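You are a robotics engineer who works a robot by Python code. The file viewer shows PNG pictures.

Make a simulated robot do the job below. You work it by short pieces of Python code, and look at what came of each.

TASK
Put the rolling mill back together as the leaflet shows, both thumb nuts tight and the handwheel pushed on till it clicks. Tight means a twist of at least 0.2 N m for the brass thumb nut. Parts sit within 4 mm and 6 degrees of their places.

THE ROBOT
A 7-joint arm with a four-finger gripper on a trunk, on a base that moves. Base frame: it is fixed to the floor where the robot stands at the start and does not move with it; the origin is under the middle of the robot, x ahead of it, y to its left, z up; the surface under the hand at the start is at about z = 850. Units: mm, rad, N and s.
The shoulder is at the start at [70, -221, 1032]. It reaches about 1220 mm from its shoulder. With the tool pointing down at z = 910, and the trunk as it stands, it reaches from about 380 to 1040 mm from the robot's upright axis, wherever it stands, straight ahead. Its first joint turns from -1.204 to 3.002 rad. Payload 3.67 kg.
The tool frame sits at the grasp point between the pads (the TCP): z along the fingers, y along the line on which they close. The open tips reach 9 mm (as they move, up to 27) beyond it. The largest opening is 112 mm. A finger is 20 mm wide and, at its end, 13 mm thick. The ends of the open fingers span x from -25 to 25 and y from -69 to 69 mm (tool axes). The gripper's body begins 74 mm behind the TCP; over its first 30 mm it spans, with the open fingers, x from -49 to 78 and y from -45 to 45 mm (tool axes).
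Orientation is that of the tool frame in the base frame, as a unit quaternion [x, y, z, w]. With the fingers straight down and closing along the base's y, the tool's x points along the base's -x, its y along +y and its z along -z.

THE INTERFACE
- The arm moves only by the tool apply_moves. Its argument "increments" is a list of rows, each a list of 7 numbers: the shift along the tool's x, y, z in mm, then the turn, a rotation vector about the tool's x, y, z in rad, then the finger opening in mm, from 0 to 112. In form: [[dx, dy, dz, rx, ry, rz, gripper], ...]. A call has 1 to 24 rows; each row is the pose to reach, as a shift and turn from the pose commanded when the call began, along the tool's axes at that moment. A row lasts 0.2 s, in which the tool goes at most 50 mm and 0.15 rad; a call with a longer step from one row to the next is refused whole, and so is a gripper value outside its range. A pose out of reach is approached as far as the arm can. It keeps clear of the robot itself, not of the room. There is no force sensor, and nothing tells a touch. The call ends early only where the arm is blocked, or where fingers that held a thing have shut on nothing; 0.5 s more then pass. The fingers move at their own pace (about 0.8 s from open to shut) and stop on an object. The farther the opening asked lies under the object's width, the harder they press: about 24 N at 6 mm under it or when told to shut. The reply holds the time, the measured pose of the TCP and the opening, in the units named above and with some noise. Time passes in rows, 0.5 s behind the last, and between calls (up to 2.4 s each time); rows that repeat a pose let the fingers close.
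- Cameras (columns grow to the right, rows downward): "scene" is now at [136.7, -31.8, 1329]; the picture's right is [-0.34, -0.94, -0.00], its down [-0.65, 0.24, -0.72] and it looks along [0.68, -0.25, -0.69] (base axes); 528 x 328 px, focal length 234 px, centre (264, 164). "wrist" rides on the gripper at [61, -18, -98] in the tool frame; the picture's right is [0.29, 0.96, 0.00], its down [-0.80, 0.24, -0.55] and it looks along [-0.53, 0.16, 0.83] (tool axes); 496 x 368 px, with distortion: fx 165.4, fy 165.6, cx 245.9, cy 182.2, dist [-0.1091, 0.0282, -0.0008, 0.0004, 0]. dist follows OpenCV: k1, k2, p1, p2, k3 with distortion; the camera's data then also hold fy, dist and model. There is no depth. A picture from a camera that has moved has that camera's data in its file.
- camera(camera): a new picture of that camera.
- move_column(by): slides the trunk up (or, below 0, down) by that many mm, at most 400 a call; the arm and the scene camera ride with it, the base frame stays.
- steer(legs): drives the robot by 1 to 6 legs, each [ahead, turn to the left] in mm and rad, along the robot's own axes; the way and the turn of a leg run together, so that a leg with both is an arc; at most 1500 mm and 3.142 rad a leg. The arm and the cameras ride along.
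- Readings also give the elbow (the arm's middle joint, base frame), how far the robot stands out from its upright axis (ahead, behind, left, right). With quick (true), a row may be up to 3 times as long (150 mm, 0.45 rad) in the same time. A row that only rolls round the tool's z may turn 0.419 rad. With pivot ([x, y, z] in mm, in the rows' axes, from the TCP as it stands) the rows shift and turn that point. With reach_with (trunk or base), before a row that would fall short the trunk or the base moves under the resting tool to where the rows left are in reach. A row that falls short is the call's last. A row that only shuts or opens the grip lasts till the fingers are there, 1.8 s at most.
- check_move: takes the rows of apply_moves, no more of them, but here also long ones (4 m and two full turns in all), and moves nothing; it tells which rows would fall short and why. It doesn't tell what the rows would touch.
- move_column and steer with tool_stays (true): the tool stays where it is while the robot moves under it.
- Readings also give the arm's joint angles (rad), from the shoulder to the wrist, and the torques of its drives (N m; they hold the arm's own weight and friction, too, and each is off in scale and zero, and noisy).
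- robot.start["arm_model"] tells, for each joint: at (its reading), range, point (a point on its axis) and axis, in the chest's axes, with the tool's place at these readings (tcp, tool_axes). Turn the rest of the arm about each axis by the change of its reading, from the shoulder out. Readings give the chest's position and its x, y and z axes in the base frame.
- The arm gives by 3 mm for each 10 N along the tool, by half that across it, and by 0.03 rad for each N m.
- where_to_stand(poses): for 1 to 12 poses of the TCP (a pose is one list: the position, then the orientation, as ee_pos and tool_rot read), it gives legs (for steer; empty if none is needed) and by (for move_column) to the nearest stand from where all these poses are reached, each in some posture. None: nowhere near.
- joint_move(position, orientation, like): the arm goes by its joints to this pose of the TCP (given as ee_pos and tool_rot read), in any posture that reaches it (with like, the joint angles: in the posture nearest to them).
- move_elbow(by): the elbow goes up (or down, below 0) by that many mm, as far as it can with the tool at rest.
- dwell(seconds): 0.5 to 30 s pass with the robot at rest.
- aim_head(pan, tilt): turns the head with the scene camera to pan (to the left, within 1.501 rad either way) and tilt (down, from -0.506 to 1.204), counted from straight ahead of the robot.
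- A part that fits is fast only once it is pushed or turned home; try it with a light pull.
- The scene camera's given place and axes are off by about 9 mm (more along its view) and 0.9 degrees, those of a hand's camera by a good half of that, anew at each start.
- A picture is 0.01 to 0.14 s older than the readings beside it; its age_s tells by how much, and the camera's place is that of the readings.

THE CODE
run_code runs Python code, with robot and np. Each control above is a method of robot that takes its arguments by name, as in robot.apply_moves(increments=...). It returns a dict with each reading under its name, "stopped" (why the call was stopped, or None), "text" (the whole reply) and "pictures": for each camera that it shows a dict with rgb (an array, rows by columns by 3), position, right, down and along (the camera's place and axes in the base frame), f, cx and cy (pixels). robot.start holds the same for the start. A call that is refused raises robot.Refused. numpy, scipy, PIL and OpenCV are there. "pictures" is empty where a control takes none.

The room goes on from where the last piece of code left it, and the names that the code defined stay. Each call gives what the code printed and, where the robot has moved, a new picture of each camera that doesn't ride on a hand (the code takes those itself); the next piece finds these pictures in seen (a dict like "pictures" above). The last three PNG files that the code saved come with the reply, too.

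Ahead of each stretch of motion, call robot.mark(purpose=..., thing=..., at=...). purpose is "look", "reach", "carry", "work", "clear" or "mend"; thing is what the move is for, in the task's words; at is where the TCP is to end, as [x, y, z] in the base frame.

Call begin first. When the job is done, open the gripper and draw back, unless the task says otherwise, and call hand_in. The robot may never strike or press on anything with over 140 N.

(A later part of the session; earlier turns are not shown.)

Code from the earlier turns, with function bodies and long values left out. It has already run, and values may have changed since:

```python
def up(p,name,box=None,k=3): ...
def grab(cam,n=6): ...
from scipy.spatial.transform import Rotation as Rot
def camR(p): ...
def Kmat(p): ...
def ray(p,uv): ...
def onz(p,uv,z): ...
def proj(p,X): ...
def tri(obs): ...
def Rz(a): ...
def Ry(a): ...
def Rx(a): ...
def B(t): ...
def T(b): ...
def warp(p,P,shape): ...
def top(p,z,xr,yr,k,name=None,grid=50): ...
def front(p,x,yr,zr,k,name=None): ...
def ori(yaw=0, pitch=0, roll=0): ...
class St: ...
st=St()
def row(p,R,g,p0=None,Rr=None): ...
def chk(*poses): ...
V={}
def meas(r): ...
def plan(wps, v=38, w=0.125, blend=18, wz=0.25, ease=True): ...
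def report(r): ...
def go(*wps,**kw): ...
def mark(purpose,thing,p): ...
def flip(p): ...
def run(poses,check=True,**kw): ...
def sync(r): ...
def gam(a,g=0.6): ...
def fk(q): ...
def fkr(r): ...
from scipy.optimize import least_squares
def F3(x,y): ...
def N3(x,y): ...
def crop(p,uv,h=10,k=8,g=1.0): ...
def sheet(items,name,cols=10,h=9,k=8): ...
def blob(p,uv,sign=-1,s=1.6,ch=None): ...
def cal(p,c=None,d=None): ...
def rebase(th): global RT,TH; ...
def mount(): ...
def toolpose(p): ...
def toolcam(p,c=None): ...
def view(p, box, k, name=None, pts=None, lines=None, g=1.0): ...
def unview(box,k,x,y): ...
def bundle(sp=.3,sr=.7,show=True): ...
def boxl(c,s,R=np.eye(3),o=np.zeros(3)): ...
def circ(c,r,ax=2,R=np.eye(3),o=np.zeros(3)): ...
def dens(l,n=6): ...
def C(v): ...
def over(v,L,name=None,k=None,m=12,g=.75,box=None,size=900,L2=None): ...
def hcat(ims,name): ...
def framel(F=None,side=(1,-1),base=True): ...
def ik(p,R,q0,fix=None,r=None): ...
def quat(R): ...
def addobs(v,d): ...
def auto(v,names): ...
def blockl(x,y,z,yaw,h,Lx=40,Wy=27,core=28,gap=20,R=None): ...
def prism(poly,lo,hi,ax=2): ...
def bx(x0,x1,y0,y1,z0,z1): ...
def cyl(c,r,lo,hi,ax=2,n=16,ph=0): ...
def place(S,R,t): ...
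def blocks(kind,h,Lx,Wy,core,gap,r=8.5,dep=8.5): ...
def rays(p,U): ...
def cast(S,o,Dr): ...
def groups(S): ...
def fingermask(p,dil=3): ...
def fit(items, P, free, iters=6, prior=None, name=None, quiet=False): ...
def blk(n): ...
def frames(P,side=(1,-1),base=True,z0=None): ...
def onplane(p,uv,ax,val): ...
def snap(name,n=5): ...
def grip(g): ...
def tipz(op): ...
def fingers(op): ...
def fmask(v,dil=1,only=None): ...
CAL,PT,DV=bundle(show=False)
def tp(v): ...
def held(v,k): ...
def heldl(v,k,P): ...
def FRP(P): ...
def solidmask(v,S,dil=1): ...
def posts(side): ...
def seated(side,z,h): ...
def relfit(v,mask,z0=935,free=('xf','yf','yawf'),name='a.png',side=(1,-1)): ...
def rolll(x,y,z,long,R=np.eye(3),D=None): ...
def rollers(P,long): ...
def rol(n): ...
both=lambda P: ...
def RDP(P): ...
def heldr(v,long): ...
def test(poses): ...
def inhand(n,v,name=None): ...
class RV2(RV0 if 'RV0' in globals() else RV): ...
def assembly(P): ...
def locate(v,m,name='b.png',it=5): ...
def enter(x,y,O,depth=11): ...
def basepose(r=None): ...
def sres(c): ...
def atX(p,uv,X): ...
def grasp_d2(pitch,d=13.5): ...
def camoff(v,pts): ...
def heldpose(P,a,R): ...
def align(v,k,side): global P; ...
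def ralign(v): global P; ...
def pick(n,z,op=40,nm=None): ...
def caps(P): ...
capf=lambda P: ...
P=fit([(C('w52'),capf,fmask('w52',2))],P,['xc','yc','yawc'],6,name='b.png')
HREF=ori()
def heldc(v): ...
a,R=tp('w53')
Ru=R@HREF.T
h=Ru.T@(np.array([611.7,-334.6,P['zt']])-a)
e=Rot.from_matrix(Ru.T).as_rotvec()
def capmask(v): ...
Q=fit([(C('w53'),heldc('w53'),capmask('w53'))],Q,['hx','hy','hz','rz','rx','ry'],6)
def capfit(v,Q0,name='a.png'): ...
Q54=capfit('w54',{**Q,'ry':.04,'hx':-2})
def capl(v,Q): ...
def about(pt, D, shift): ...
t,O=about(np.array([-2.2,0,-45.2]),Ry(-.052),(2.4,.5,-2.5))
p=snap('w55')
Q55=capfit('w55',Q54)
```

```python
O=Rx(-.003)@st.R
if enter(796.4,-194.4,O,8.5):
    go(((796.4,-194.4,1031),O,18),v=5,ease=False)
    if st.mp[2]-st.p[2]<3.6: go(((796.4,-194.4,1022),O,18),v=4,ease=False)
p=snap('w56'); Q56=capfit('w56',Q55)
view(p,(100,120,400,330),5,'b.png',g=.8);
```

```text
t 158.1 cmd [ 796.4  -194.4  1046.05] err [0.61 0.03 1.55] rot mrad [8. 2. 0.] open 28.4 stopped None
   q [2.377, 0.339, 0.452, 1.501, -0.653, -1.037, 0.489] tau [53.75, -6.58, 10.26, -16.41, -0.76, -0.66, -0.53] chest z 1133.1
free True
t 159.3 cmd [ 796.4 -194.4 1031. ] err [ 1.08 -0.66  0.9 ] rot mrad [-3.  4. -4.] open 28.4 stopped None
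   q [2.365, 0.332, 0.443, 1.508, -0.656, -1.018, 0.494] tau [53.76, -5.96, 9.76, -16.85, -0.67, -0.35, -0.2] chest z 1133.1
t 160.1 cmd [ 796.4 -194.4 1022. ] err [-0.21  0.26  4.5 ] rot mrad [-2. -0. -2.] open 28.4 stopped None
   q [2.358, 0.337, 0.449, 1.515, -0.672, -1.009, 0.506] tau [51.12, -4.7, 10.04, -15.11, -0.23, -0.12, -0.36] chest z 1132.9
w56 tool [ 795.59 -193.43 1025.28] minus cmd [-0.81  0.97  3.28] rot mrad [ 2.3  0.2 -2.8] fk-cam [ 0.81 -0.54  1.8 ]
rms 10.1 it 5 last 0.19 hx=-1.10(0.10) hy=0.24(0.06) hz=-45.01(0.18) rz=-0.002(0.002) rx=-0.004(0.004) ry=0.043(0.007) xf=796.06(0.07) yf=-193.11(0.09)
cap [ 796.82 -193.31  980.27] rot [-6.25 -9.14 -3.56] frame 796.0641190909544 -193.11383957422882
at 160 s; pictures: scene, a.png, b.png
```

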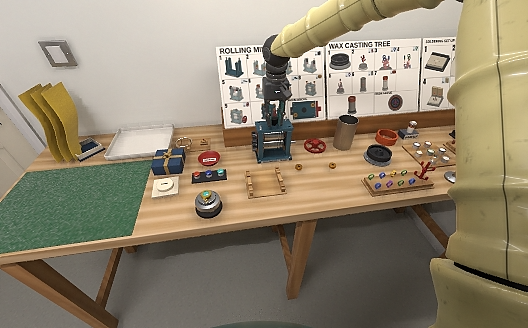

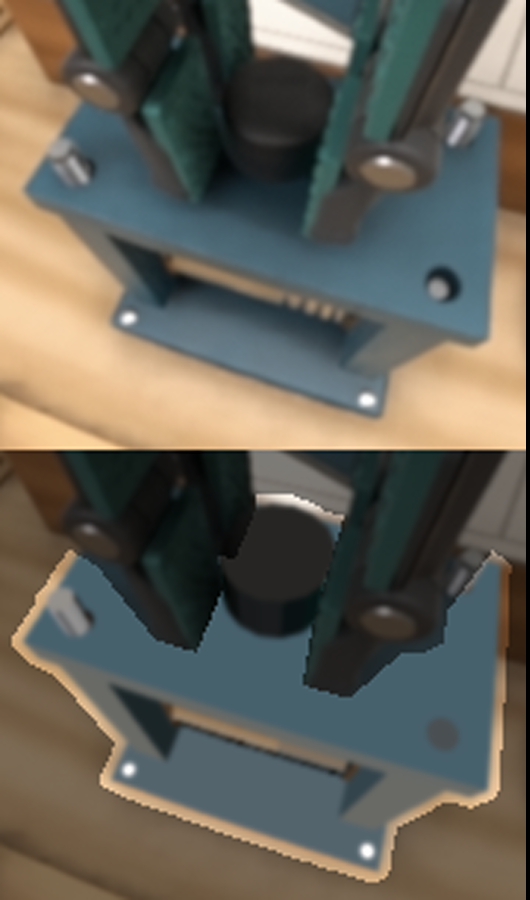

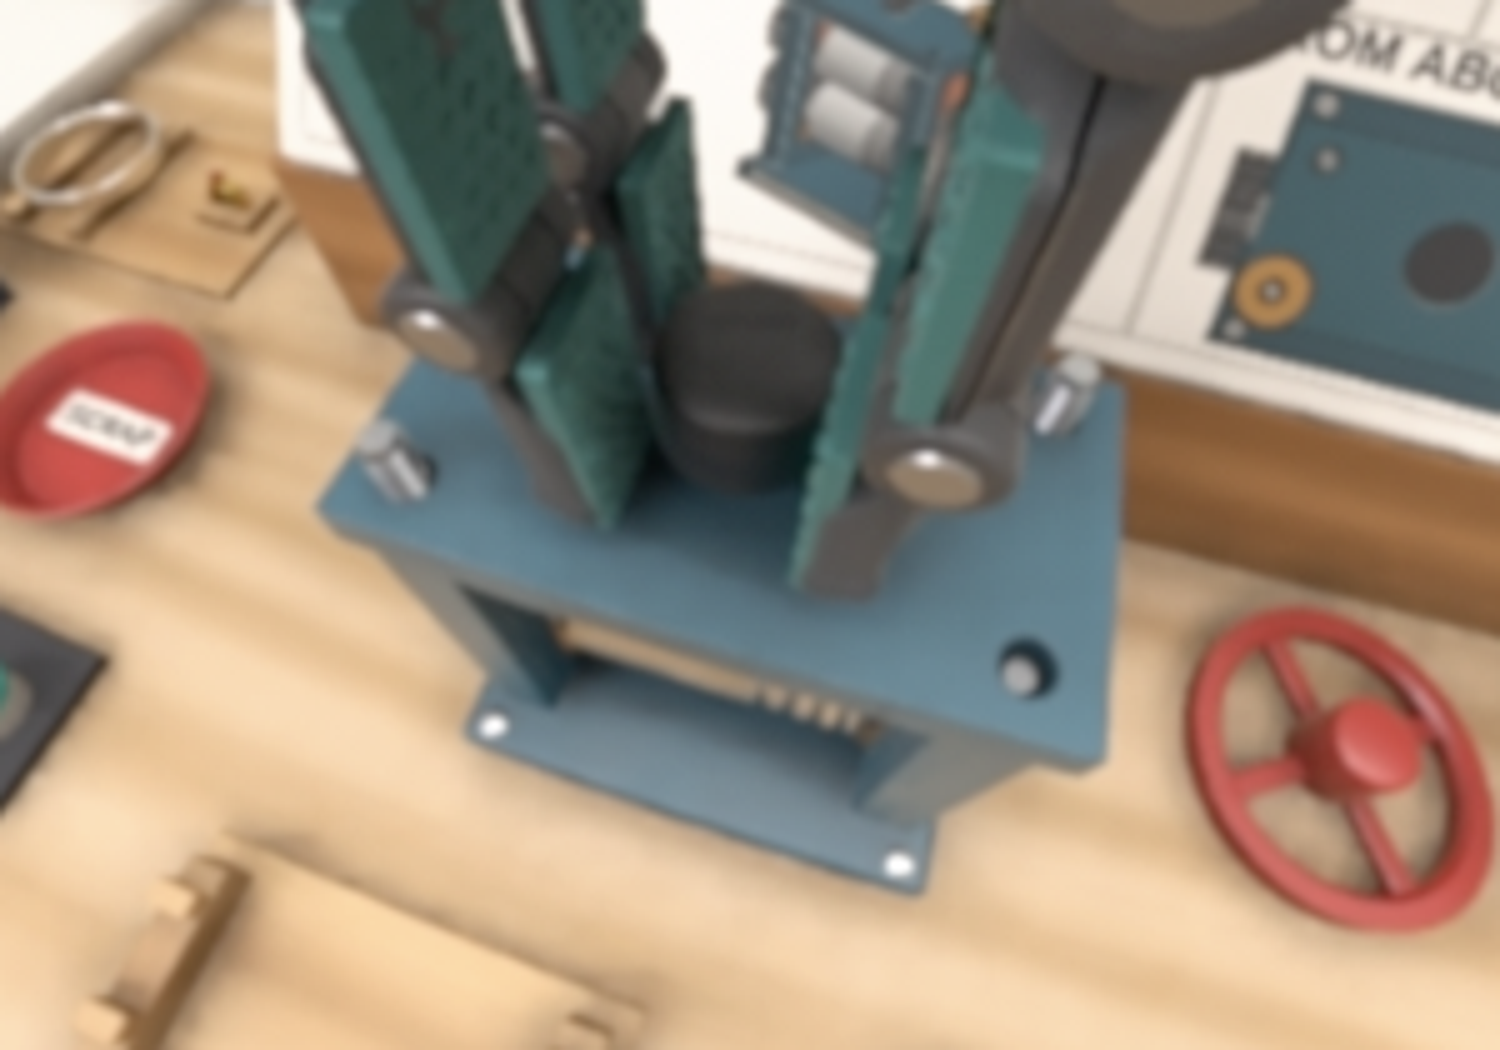

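```python
mark('clear','cap plate',(796.4,-194.4,1056))
grip(44); p=snap('w57',8)
def nuts(P): return [cyl((0,0),P['nr'],0,P['nh'],2,16),cyl((0,0),P['ni'],P['nh'],P['nh']+.06,2,12)]
def nutf(n): return lambda P: place(nuts(P),np.eye(3),(P['x'+n],P['y'+n],P['zt']))
P.update(nr=14,nh=14.5,ni=4,xn1=695.5,yn1=-273.8,xn2=682,yn2=-403.5)
P=fit([(C(v),nutf('n1'),None) for v in ['w4','w8','w17','w20','w33','w41','w54']]+[(C(v),nutf('n2'),None) for v in ['w5','w22','w27','w53']],P,['nr','nh','ni','xn1','yn1','xn2','yn2'],6,name='a.png')
hcat([over(v,circ((P['x'+n],P['y'+n],P['zt']),P['nr'])+circ((P['x'+n],P['y'+n],P['zt']+P['nh']),P['nr']),size=480,m=8) for v,n in [('w53','n2'),('w12','n1'),('w47','n1')]],'b.png')
view(p,(100,120,400,330),5,'c.png',g=.8);
```

```text
t 160.7 cmd [ 796.4 -194.4 1022. ] err [0.19 1.79 3.3 ] rot mrad [-2. -0. -2.] open 44.0 stopped None
   q [2.354, 0.335, 0.449, 1.513, -0.672, -1.007, 0.506] tau [48.41, -4.73, 8.8, -13.84, -0.28, -0.49, -0.38] chest z 1132.9
w57 tool [ 797.4  -194.03 1024.42] minus cmd [1.   0.37 2.42] rot mrad [ 0.9  0.7 -3.9] fk-cam [-0.03  1.11  0.28]
rms 7.0 it 3 last 0.12 nr=13.17(0.04) nh=15.97(0.08) ni=4.07(0.04) xn1=694.95(0.06) yn1=-274.16(0.06) xn2=681.33(0.04) yn2=-403.99(0.04)
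w53 (306, 150, 352, 194) 10
w12 (391, 124, 432, 158) 11
w47 (237, 89, 270, 123) 14
at 161 s; pictures: scene, a.png, b.png, c.png
```

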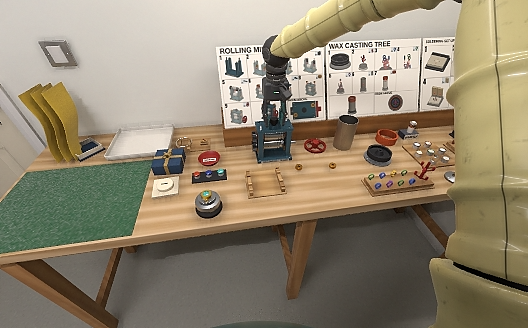

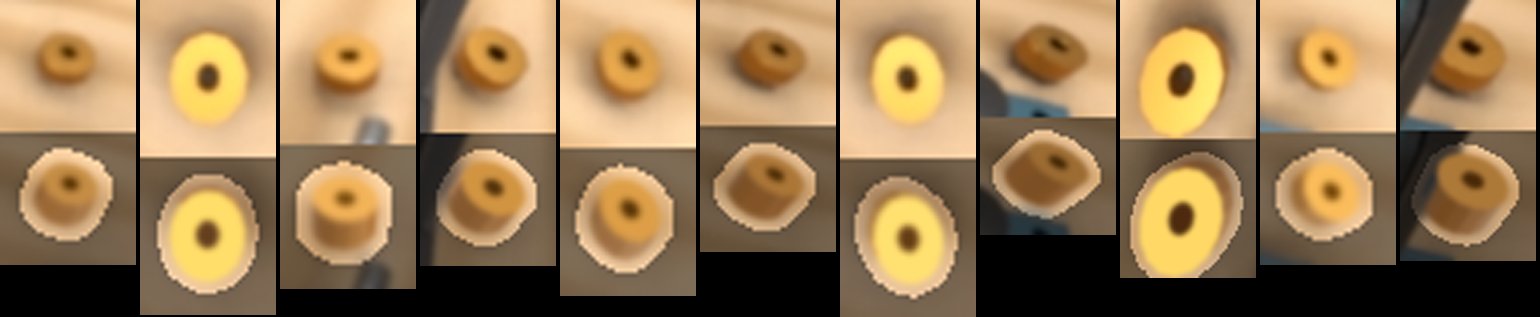

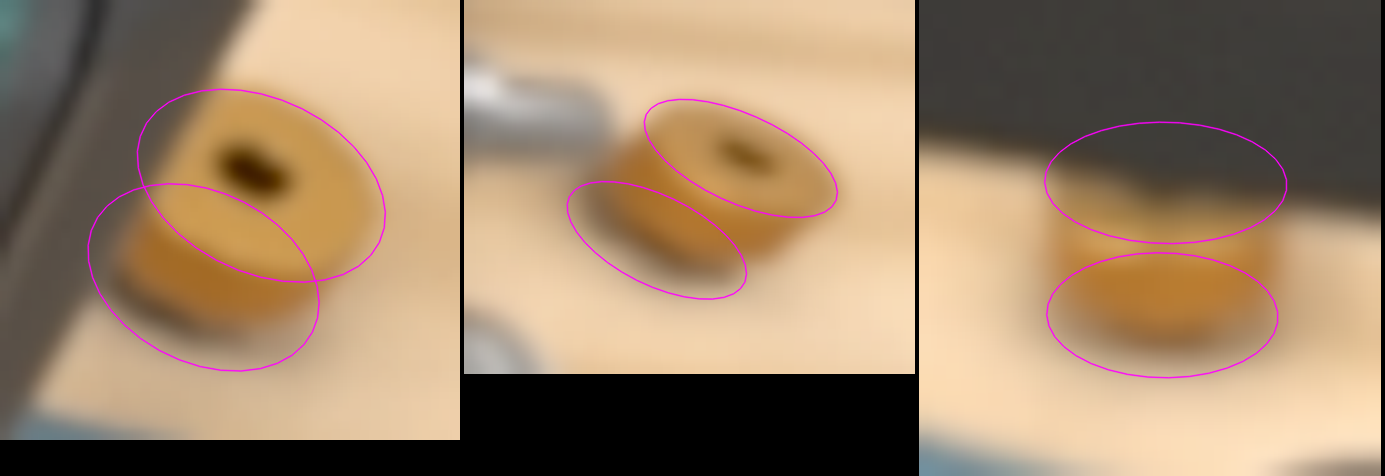

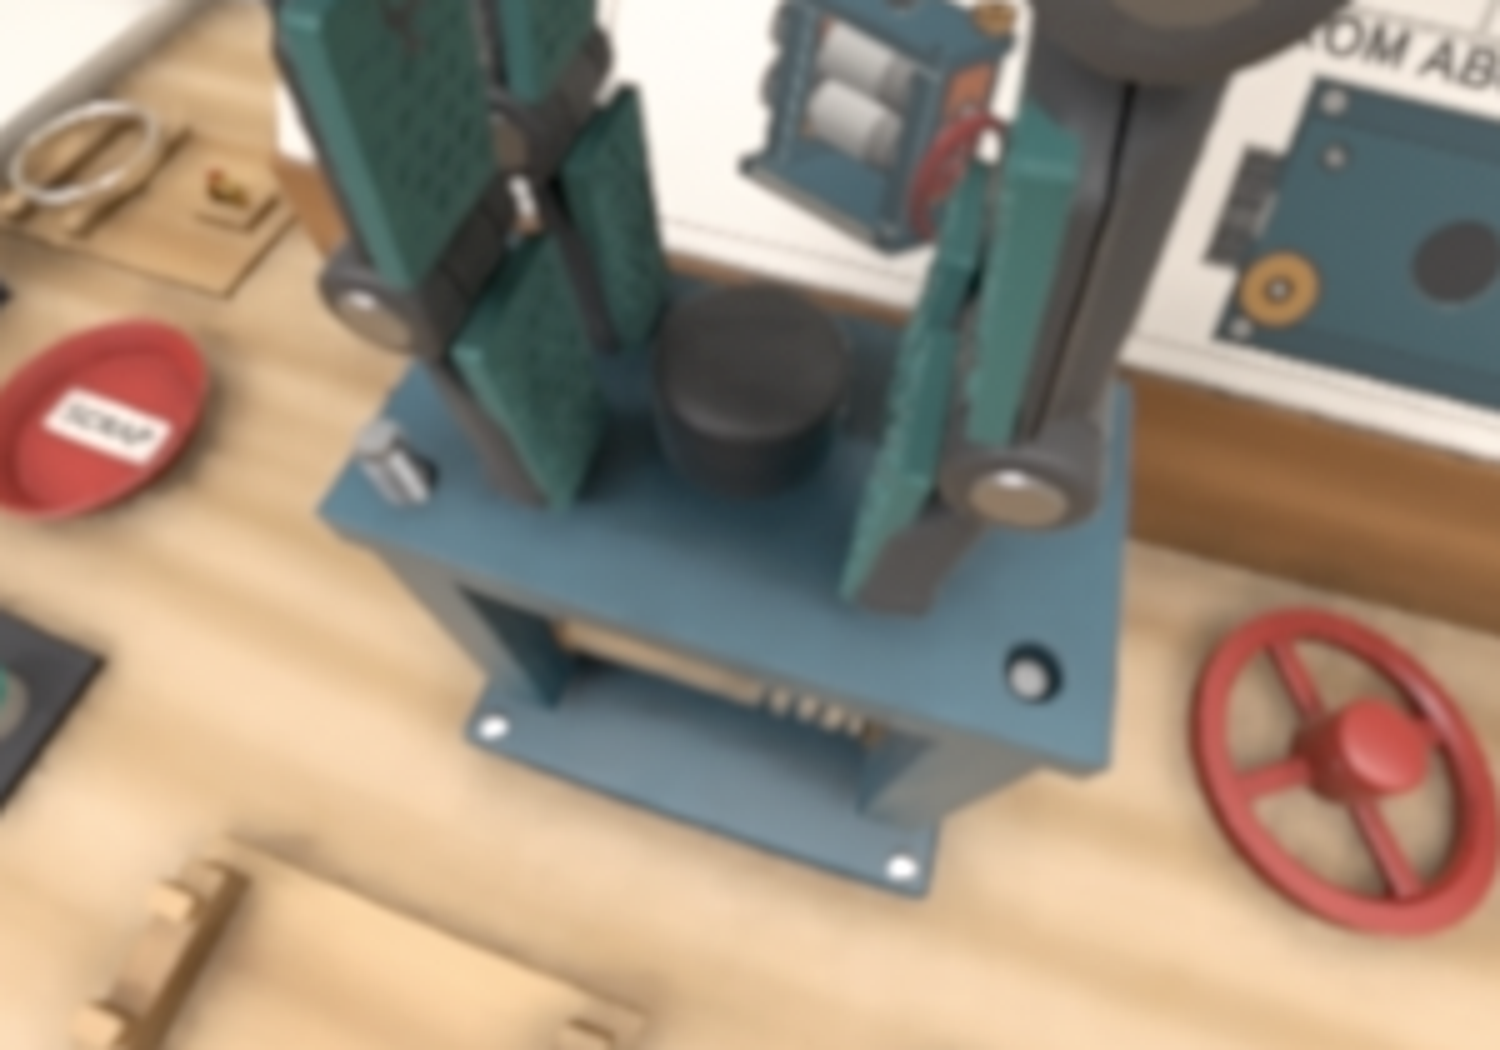

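```python
def nuts(P): return [cyl((0,0),8,0,P['n0'],2,12),cyl((0,0),P['nr'],P['n0'],P['nh'],2,16),cyl((0,0),P['ni'],P['nh'],P['nh']+.06,2,12)]
P['n0']=5
P=fit([(C(v),nutf('n1'),None) for v in ['w4','w8','w17','w20','w33','w41','w54','w12']]+[(C(v),nutf('n2'),None) for v in ['w5','w22','w27']],P,['nr','nh','n0','xn1','yn1','xn2','yn2'],6)
mark('reach','brass thumb nut',(P['xn1'],P['yn1'],879))
go(((796.4,-194.4,1056),ori(0),44),((745,-232,1056),ori(.7),38),((P['xn1']-2,P['yn1'],1010),ori(1.35),38),((P['xn1']-.5,P['yn1']-.5,918),ori(1.7),38),w=.14)
p=snap('w58'); view(p,(0,0,496,368),3,'a.png')
Q=fit([(C('w58'),nutf('n1'),fmask('w58',2))],P,['xn1','yn1'],6,name='b.png')
```

```text
rms 6.4 it 1 last 0.15 nr=13.31(0.04) nh=16.00(0.07) n0=5.13(0.17) xn1=694.80(0.05) yn1=-274.16(0.06) xn2=681.26(0.04) yn2=-403.97(0.04)
t 164.2 cmd [ 694.3  -274.66  918.  ] err [0.18 2.96 0.  ] rot mrad [-2.  4.  2.] open 37.7 stopped None
   q [2.251, 0.691, 0.606, 1.798, -1.114, -1.04, -0.958] tau [42.71, -12.08, 14.14, -6.72, -0.27, -0.56, -0.26] chest z 1134.0
w58 tool [ 694.19 -274.14  918.06] minus cmd [-0.11  0.52  0.06] rot mrad [-0.   4.3  4.9] fk-cam [-0.2   0.77  1.01]
rms 8.4 it 3 last 0.09 xn1=693.64(0.10) yn1=-274.58(0.09)
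at 164 s; pictures: scene, a.png, b.png
```

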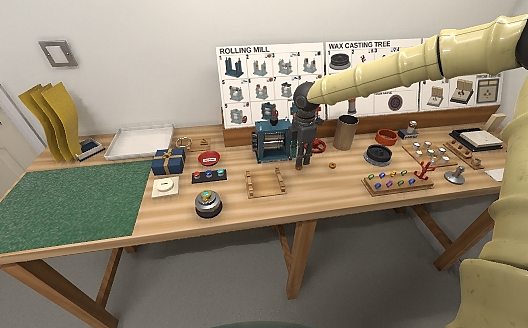

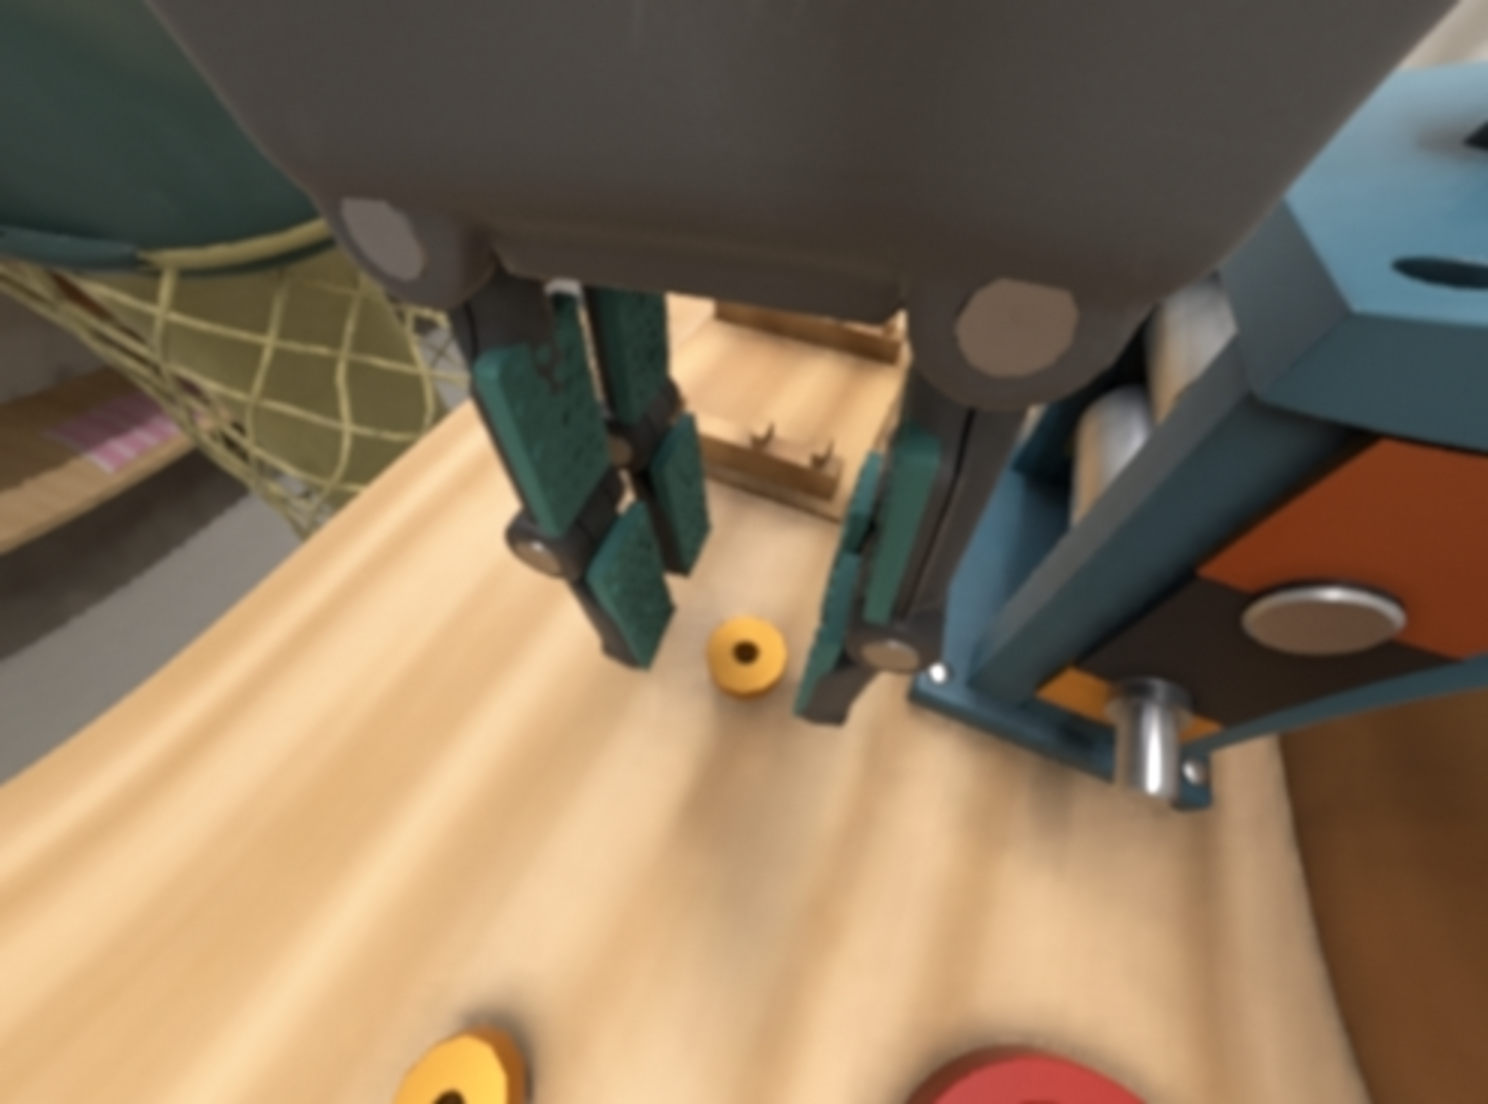

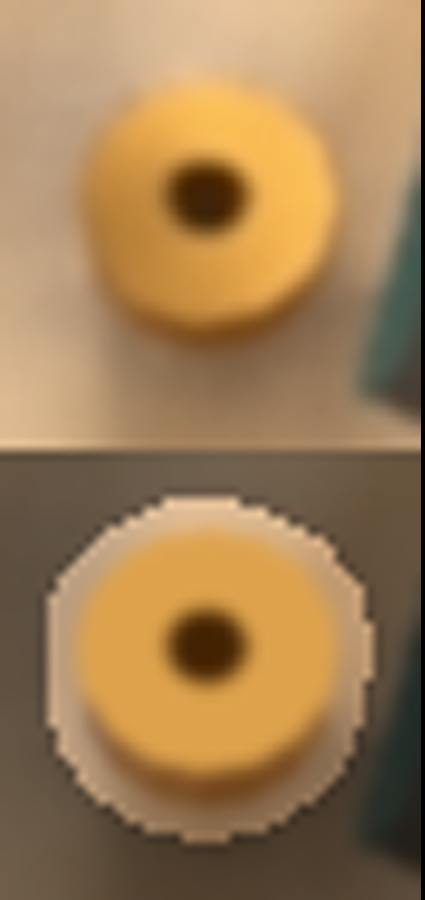

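```python
go(((694.0,-275.2,879),ori(1.7),38),v=14)
if st.mp[2]-st.p[2]>4.5: raise RuntimeError('touch')
grip(14); p=snap('w59'); i1=view(p,(170,130,320,270),5,g=.8)
SX,SY=796.5-24.1,-194.4+52.9
mark('carry','brass thumb nut',(SX,SY,1025))
O=ori(3.1)
go(((692,-272,985),ori(2.05),14),((715,-215,1060),ori(2.65),14),((SX,SY-.7,1060),O,14),((SX,SY-.7,1043),O,14),w=.14,blend=12)
p=snap('w60'); view(p,(0,0,496,368),3,'a.png'); hcat([i1,view(p,(170,130,320,270),5,g=.8)],'c.png'); print(st.last['text'])
```

```text
t 165.4 cmd [ 694.  -275.2  879. ] err [1.36 2.23 0.9 ] rot mrad [-2.  4. -1.] open 37.7 stopped None
   q [2.199, 0.682, 0.595, 1.794, -1.147, -0.99, -0.939] tau [44.74, -11.8, 13.5, -7.17, -0.2, -0.4, -0.3] chest z 1134.3
t 165.9 cmd [ 694.  -275.2  879. ] err [1.5  1.85 0.5 ] rot mrad [-1.  5. -1.] open 24.1 stopped None
   q [2.199, 0.682, 0.595, 1.792, -1.147, -0.99, -0.941] tau [44.24, -10.67, 13.97, -7.52, -0.19, -0.42, -0.25] chest z 1134.3
w59 tool [ 696.42 -273.82  878.99] minus cmd [ 2.42  1.38 -0.01] rot mrad [-0.4  2.9  0.4] fk-cam [-0.49  0.04  2.07]
t 168.9 cmd [ 772.4 -142.2 1043. ] err [ 1.63 -0.41  2.  ] rot mrad [-0.  2.  2.] open 24.1 stopped None
   q [2.143, 0.534, 0.951, 1.527, -1.054, -1.326, -2.307] tau [49.0, -4.54, 15.89, -8.79, -0.4, -0.54, -0.3] chest z 1133.9
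w60 tool [ 773.7  -144.56 1044.71] minus cmd [ 1.3  -2.36  1.71] rot mrad [0.4 1.3 2.7] fk-cam [-0.67  0.84  1.18]
clock: 168.9
ee_pos: [678.6, -398.7, 1045.0]
tool_rot: [0.981, -0.193, -0.001, 0.0]
opening: 24.1
joint angles: [2.143, 0.534, 0.951, 1.527, -1.054, -1.326, -2.307]
joint torques: [49.0, -4.54, 15.89, -8.79, -0.4, -0.54, -0.3]
elbow: [240.9, -572.7, 1365.1]
joints allow a turn about the tool's z of: [5.934, -0.698]
trunk travel left (down, up): [-582.0, 258.0]
robot x, y, heading: [-56.0, 11.9, -0.328]
stands out: [917.0, 280.0, 300.0, 559.0]
chest position: [-56.8, 14.4, 1133.9]
chest axes: [[0.9464, -0.323, -0.0001], [0.323, 0.9464, 0.0001], [0.0, -0.0002, 1.0]]
head pan, tilt: [-0.201, 0.702]
at 169 s; pictures: scene, a.png, c.png
```

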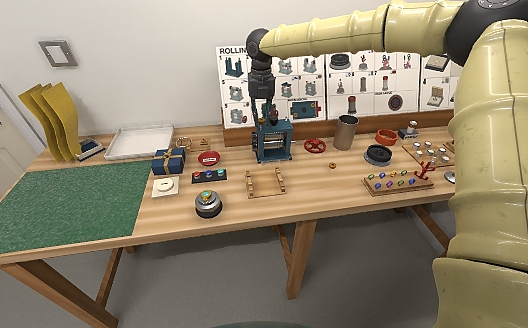

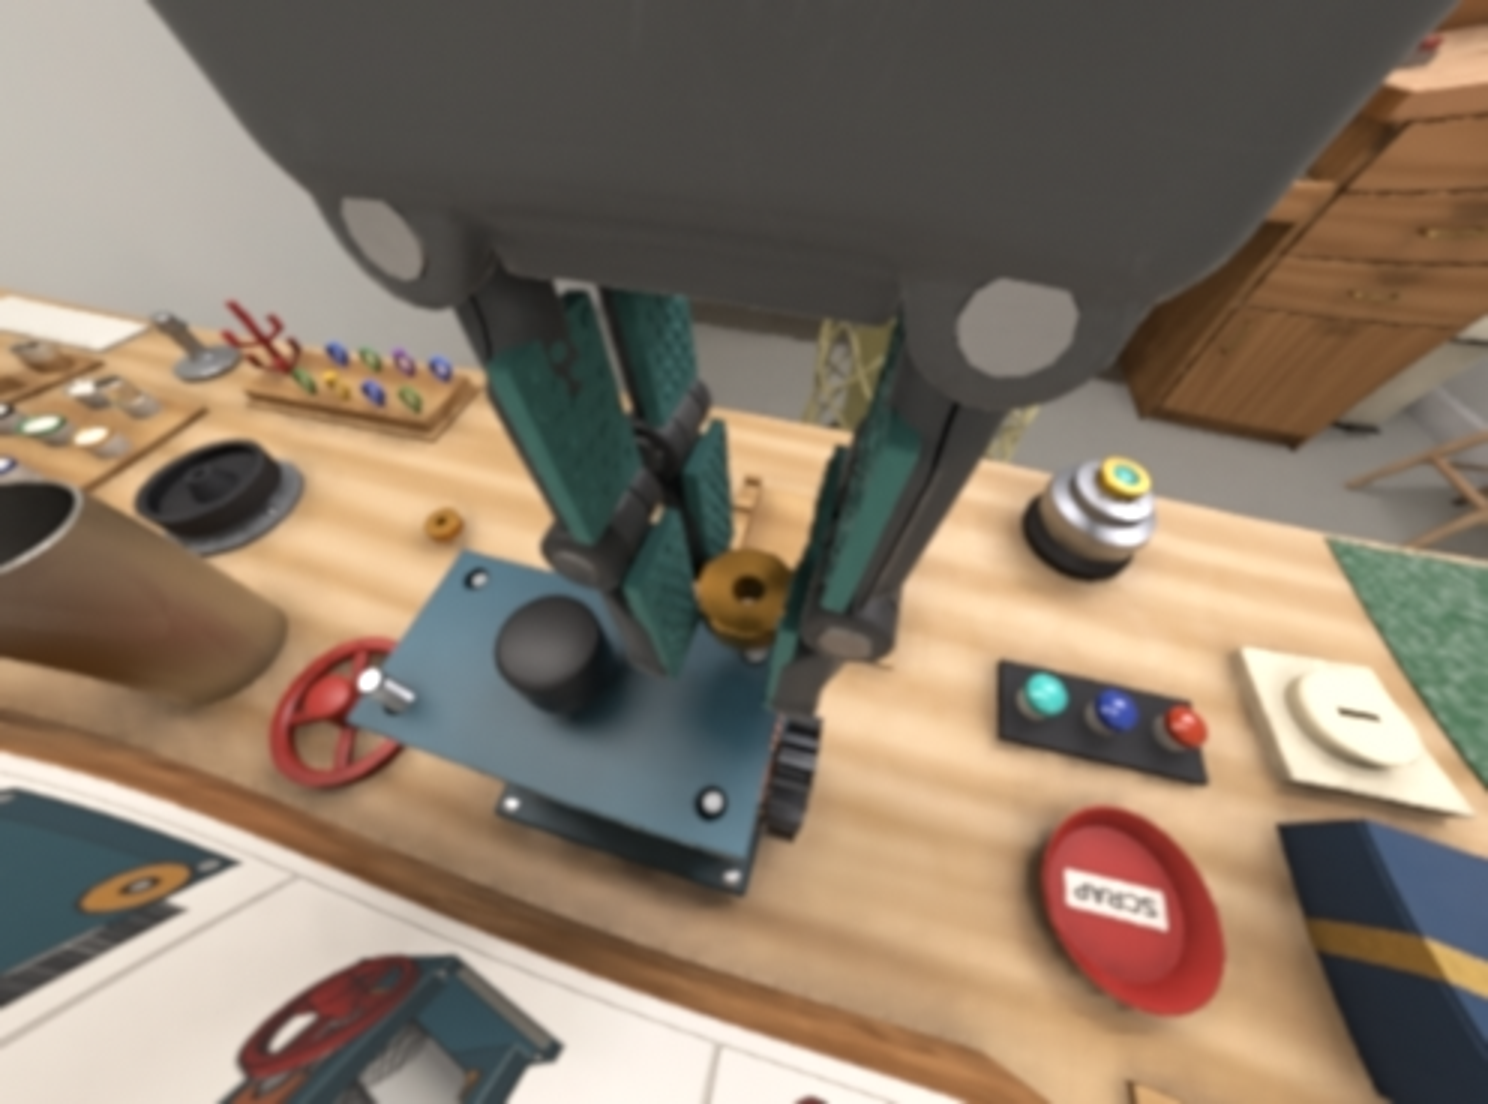

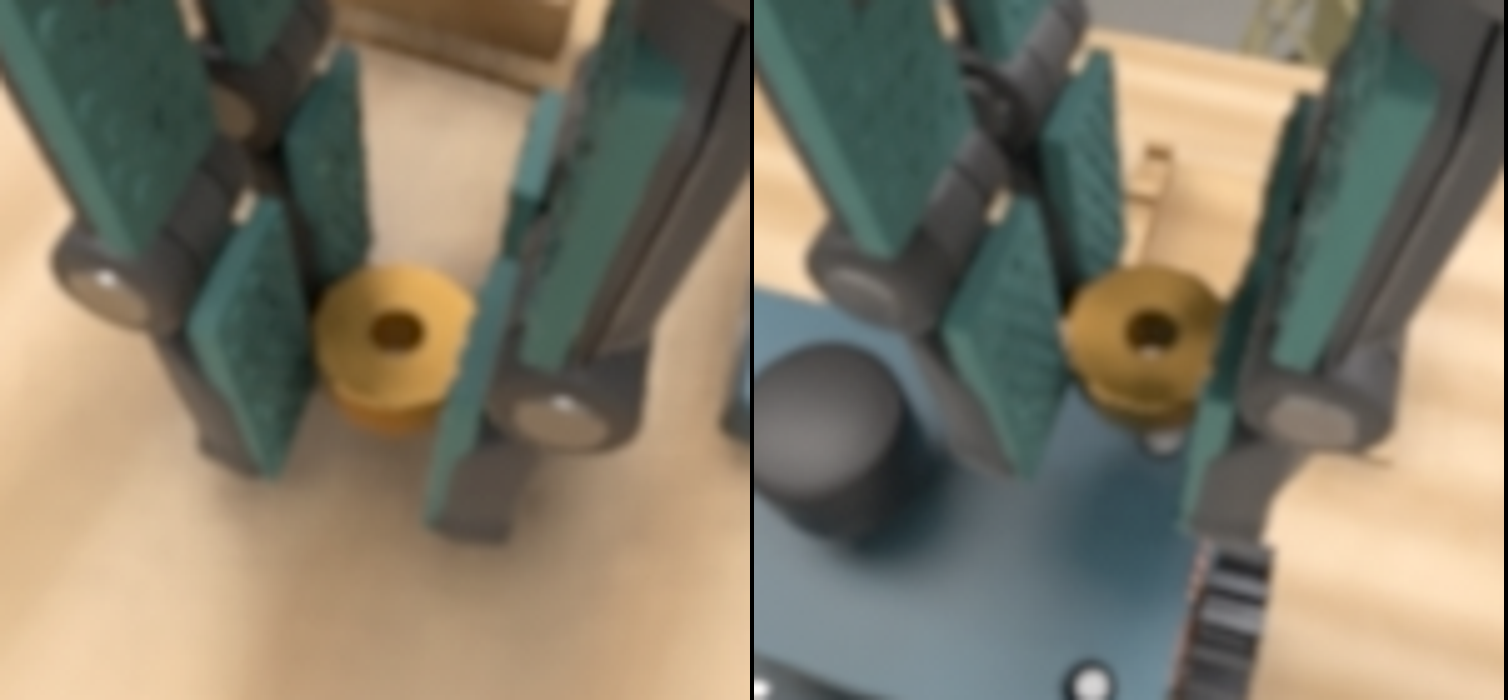

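```python
print(PT)
snap('w61')
view(V['w61'],(0,0,496,368),3,'a.png')
print(st.p, st.mp, st.ap)
```

```text
{'nut1': array([ 695.97, -274.04,  864.95]), 'nut2': array([ 682.23, -403.68,  866.13]), 'bFL': array([ 755.29, -134.06,  863.07]), 'bFR': array([ 754.62, -254.34,  864.04]), 'hBL': array([ 637.34, -281.45,  861.58]), 'hBR': array([ 636.78, -388.27,  862.97]), 'hFL': array([ 588.67, -281.53,  862.21]), 'hFR': array([ 589.  , -387.91,  862.15]), 'Lknob': array([ 899.38, -343.62,  986.44]), 'Lnut1': array([ 891.54, -306.87,  969.67]), 'Lnut2': array([ 906.89, -381.99, 1001.27]), 'hub': array([ 817.17, -380.9 ,  880.34]), 'pinFR': array([ 773.43, -247.55,  986.48]), 'studBR': array([ 820.39, -247.8 , 1005.94]), 'studFL': array([ 772.77, -141.37, 1004.38]), 'gem': array([707.26,  17.97, 872.78]), 'sprue': array([ 705.65, -605.88,  889.92]), 'ballgem': array([562.25,  59.54, 920.35])}
w61 tool [ 773.7  -144.56 1044.71] minus cmd [ 1.3  -2.36  1.71] rot mrad [0.4 1.3 2.7] fk-cam [-0.67  0.84  1.18]
[ 772.4 -142.2 1043. ] [ 774.03 -142.61 1045.  ] [ 773.7  -144.56 1044.71]
at 169 s; pictures: a.png
```

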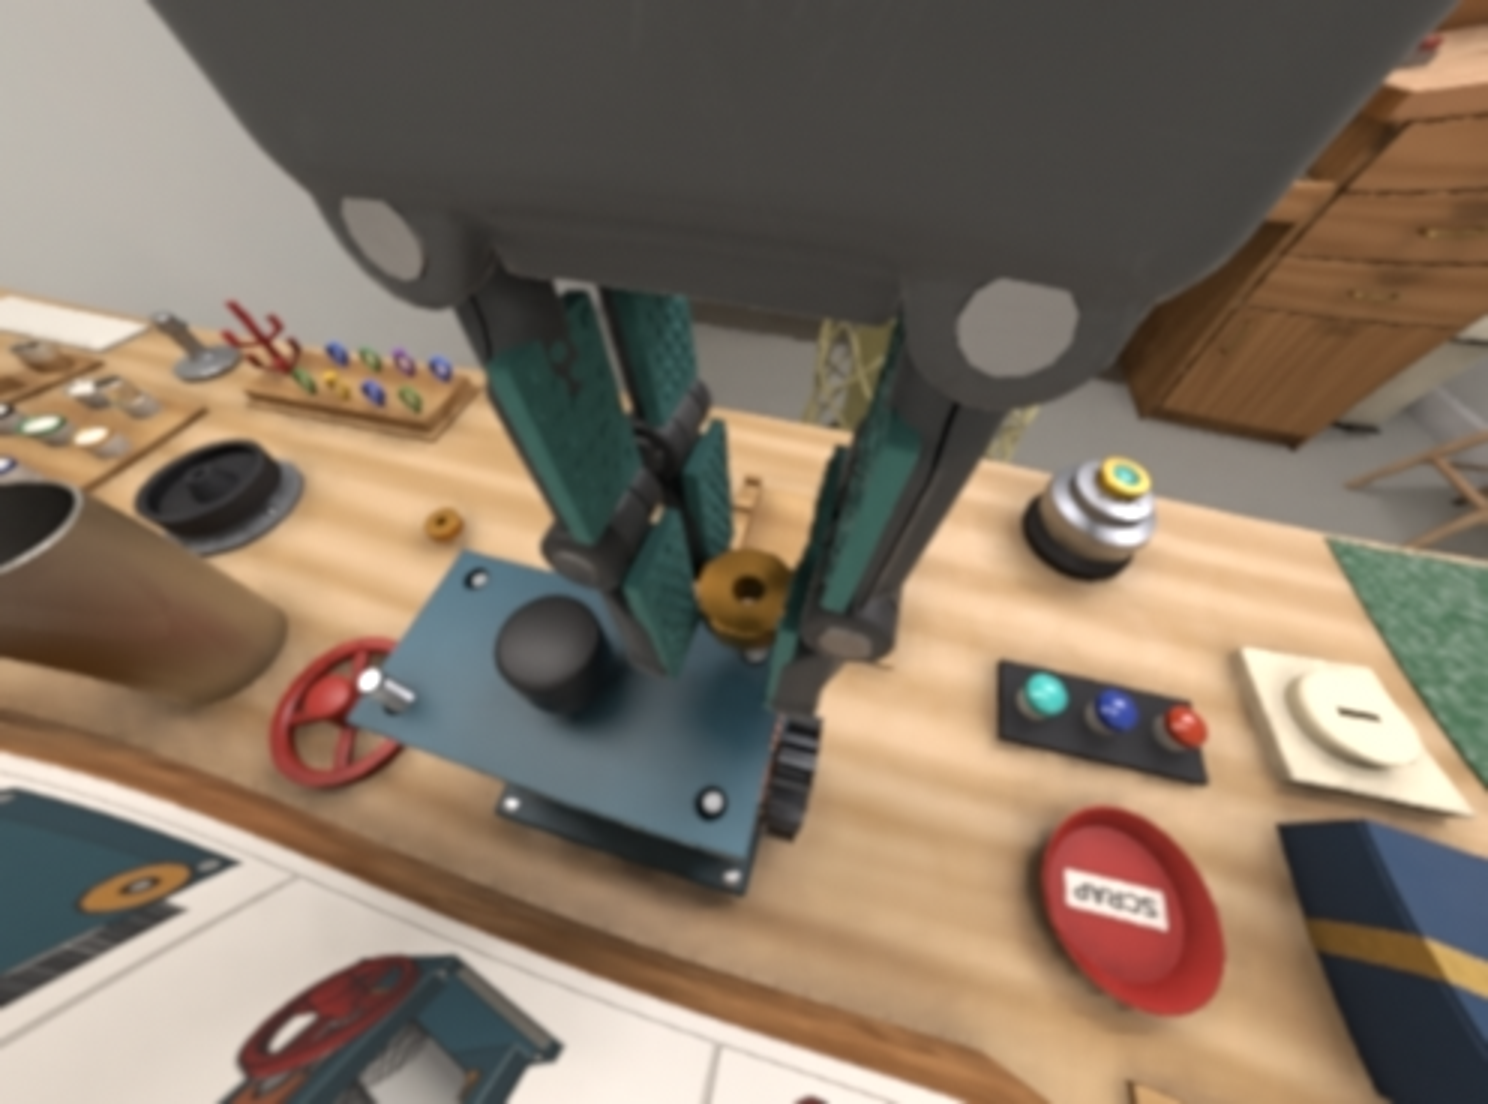

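```python
v='w61'; c=C(v)
FP={'pFR':(772.5,-247.3,989),'pBL':(820.7,-141.5,989),'sBR':(820.7,-247.3,1007.3),'sFL':(772.5,-141.5,1007.3),'bBR':(796.6+41.8,-194.4-60.2,862.5),'bBL':(796.6+41.8,-194.4+60.2,862.5),'bFR':(796.6-41.8,-194.4-60.2,862.5),'bFL':(796.6-41.8,-194.4+60.2,862.5)}
def pts(v,names,s=1.4):
    c=C(v); out=[]
    for n in names:
        u0=proj(c,B(FP[n]))[0]; u=blob(V[v],u0,1,s); u=blob(V[v],u,1,s); X=T(onz(c,u,FP[n][2])); print(n,np.round(np.array(u)-u0,2),X-np.array(FP[n])); out.append(X-np.array(FP[n]))
    return np.array(out)
pts(v,['pFR','pBL','sBR','bBR','bBL'])
a,R=toolpose(V[v])
u=blob(V[v],F3(748,588),-1,3); print(u,F3(748,588))
for zt in (-12.7,-11.7,-13.7): print('nut hole',T(onz(c,u,a[2]+zt))-a)
L=circ(a+[0,0,-12.7],13.2)+circ(a+[0,0,-12.7],4)+circ(a+[0,0,-23.6],13.2)
L2=sum([circ(np.array(FP[n]),3.5) for n in FP],[])+circ(np.array([772.5,-141.5,991.3]),4.3)+[[(796.6+sx*34.8,-194.4+sy*65.7,991.3) for sx,sy in [(1,1),(1,-1),(-1,-1),(-1,1),(1,1)]]]+circ(np.array([796.6,-194.4,1019.3]),15)
over(v,L,'a.png',L2=L2,box=(105,165,285,305),size=1400);
```

```text
pFR [0.65 1.4 ] [-1.42 -1.76 -0.  ]
pBL [1.4 1.5] [-0.85 -1.51 -0.  ]
sBR [2.4 0.2] [ 0.51 -2.33 -0.  ]
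bBR [-0.05  2.05] [-2.76 -1.38 -0.  ]
bBL [-0.15  2.05] [-2.65 -0.51 -0.  ]
(np.float64(246.3), np.float64(171.68333333333334)) (246.0, 171.33333333333334)
nut hole [ -0.89  -0.32 -12.7 ]
nut hole [ -0.31  -0.17 -11.7 ]
nut hole [ -1.47  -0.47 -13.7 ]
w61 (105, 165, 285, 305) 7
at 169 s; pictures: a.png
```

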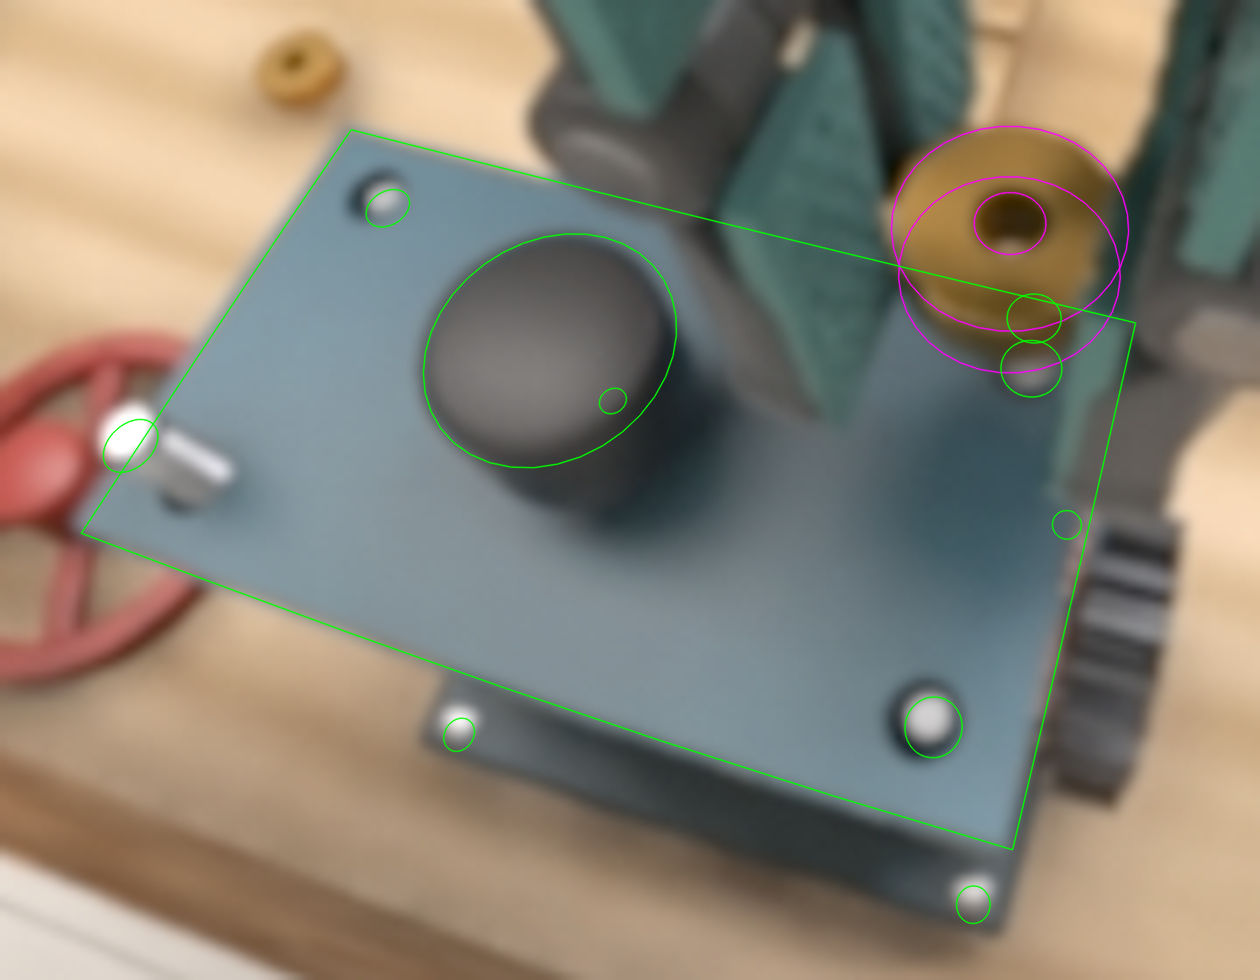

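```python
def full(P):
    S=frames(P); o=np.array([P['xf'],P['yf'],0.]); R=Rz(P['yawf'])
    A=assembly(P)
    return A+place(caps(P),Rz(P['yawf']),(P['xf']+P.get('cdx',0),P['yf']+P.get('cdy',0),979+P['dz']))
def camfit(v,names,s=1.4):
    c=C(v); U=[]
    for n in names:
        u=blob(V[v],proj(c,B(FP[n]))[0],1,s); u=blob(V[v],u,1,s); U.append(u)
    X=B(np.array([FP[n] for n in names])); U=np.array(U)
    s=least_squares(lambda d:np.r_[(proj(cal(V[v],None,d),X)-U).ravel()/.4,d[:3]/1.5,d[3:]/3],np.zeros(6)); print(v,'offset',T(s.x[:3]),T(s.x[3:]),'res px',np.abs(s.fun[:-6]).mean()*.4); return s.x
d=camfit(v,['pFR','pBL','sBR','bBR','bBL'])
a,R=toolpose(V[v])
heldn=lambda P:place(nuts(P),Rx(P['rx'])@Ry(P['ry']),a+np.array([P['hx'],P['hy'],P['hz']]))
Pn={**P,'hx':0,'hy':0,'hz':-28.7,'rx':0,'ry':0,'cdx':0,'cdy':0}
m=fmask(v,2)|solidmask(v,heldn(Pn),2)
Q=fit([(C(v),full,m)],{**Pn,'xf':795.6,'yf':-196},['xf','yf','dz','cdx','cdy'],5,name='a.png')
Q2=fit([(C(v),heldn,fmask(v,1,'R'))],Pn,['hx','hy','hz'],5,name='b.png')
```

```text
w61 offset [-0.56  1.32 -0.99] [-1.19 -8.52 -2.24] res px 0.5021179379299924
rms 15.5 it 4 last 0.36 xf=794.92(0.10) yf=-195.57(0.10) dz=0.60(0.17) cdx=1.64(0.14) cdy=0.52(0.15)
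rms 10.1 it 4 last 0.15 hx=-1.86(0.41) hy=-0.42(0.19) hz=-30.80(0.66)
at 169 s; pictures: a.png, b.png
```

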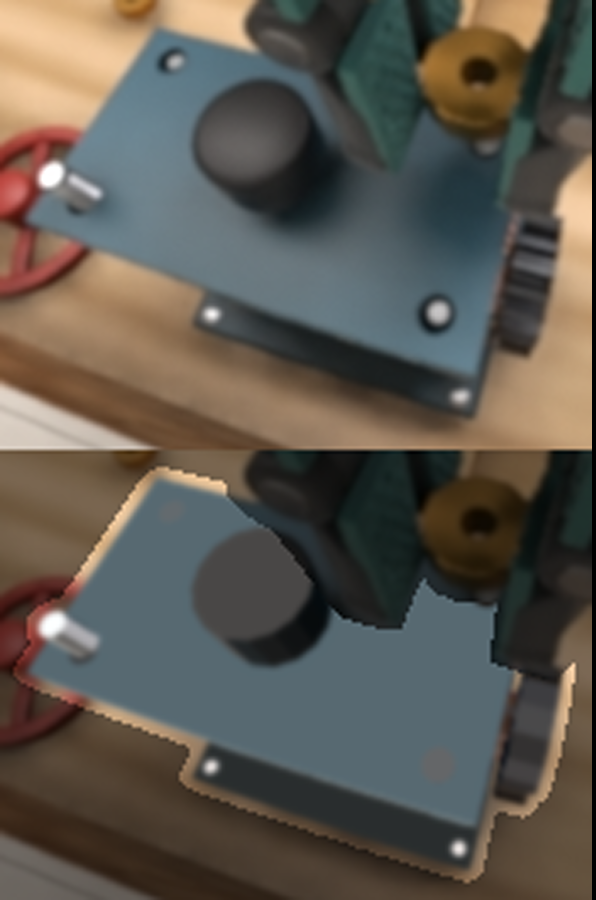

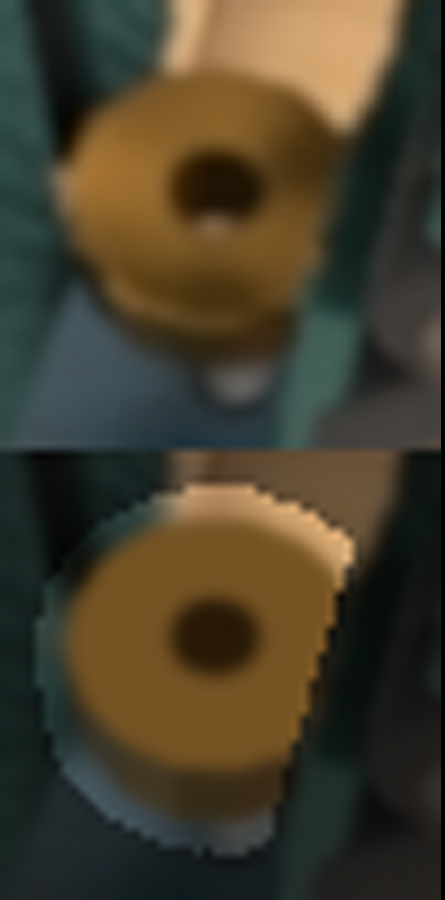

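```python
mark('carry','brass thumb nut',(772.4,-141.5,1030))
run([((771.6,-141.2,1040.5),O,14),((771.2,-140.7,1037.5),O,14)],check=False)
snap('w62'); v='w62'; c=C(v)
D=pts(v,['pFR','pBL','sBR','bBR','bBL'])
a,R=toolpose(V[v])
u=blob(V[v],F3(748,588),-1,3); print(u)
L=circ(a+[0,0,-12.7],13.2)+circ(a+[0,0,-12.7],4)+circ(a+[0,0,-23.6],13.2)
over(v,L,'a.png',L2=L2,box=(105,165,285,305),size=1400);
```

```text
t 169.6 cmd [ 771.2 -140.7 1037.5] err [0.94 0.06 1.8 ] rot mrad [2. 2. 2.] open 24.1 stopped None
   q [2.14, 0.531, 0.948, 1.532, -1.058, -1.316, -2.302] tau [49.38, -4.94, 16.42, -10.52, -0.14, -0.49, -0.39] chest z 1133.9
w62 tool [ 772.96 -141.3  1038.54] minus cmd [ 1.76 -0.6   1.04] rot mrad [ 0.1 -0.   1.3] fk-cam [-0.23 -0.29  2.23]
pFR [-0.5  0.8] [-1.06 -0.03 -0.  ]
pBL [-0.7  1.5] [-1.27  0.21 -0.  ]
sBR [ 1.2  -0.55] [ 0.74 -0.73 -0.  ]
bBR [-0.9   1.65] [-2.58  0.21 -0.  ]
bBL [-1.15  1.55] [-2.34  1.05 -0.  ]
(np.float64(246.4), np.float64(171.93333333333334))
w62 (105, 165, 285, 305) 7
at 170 s; pictures: scene, a.png
```

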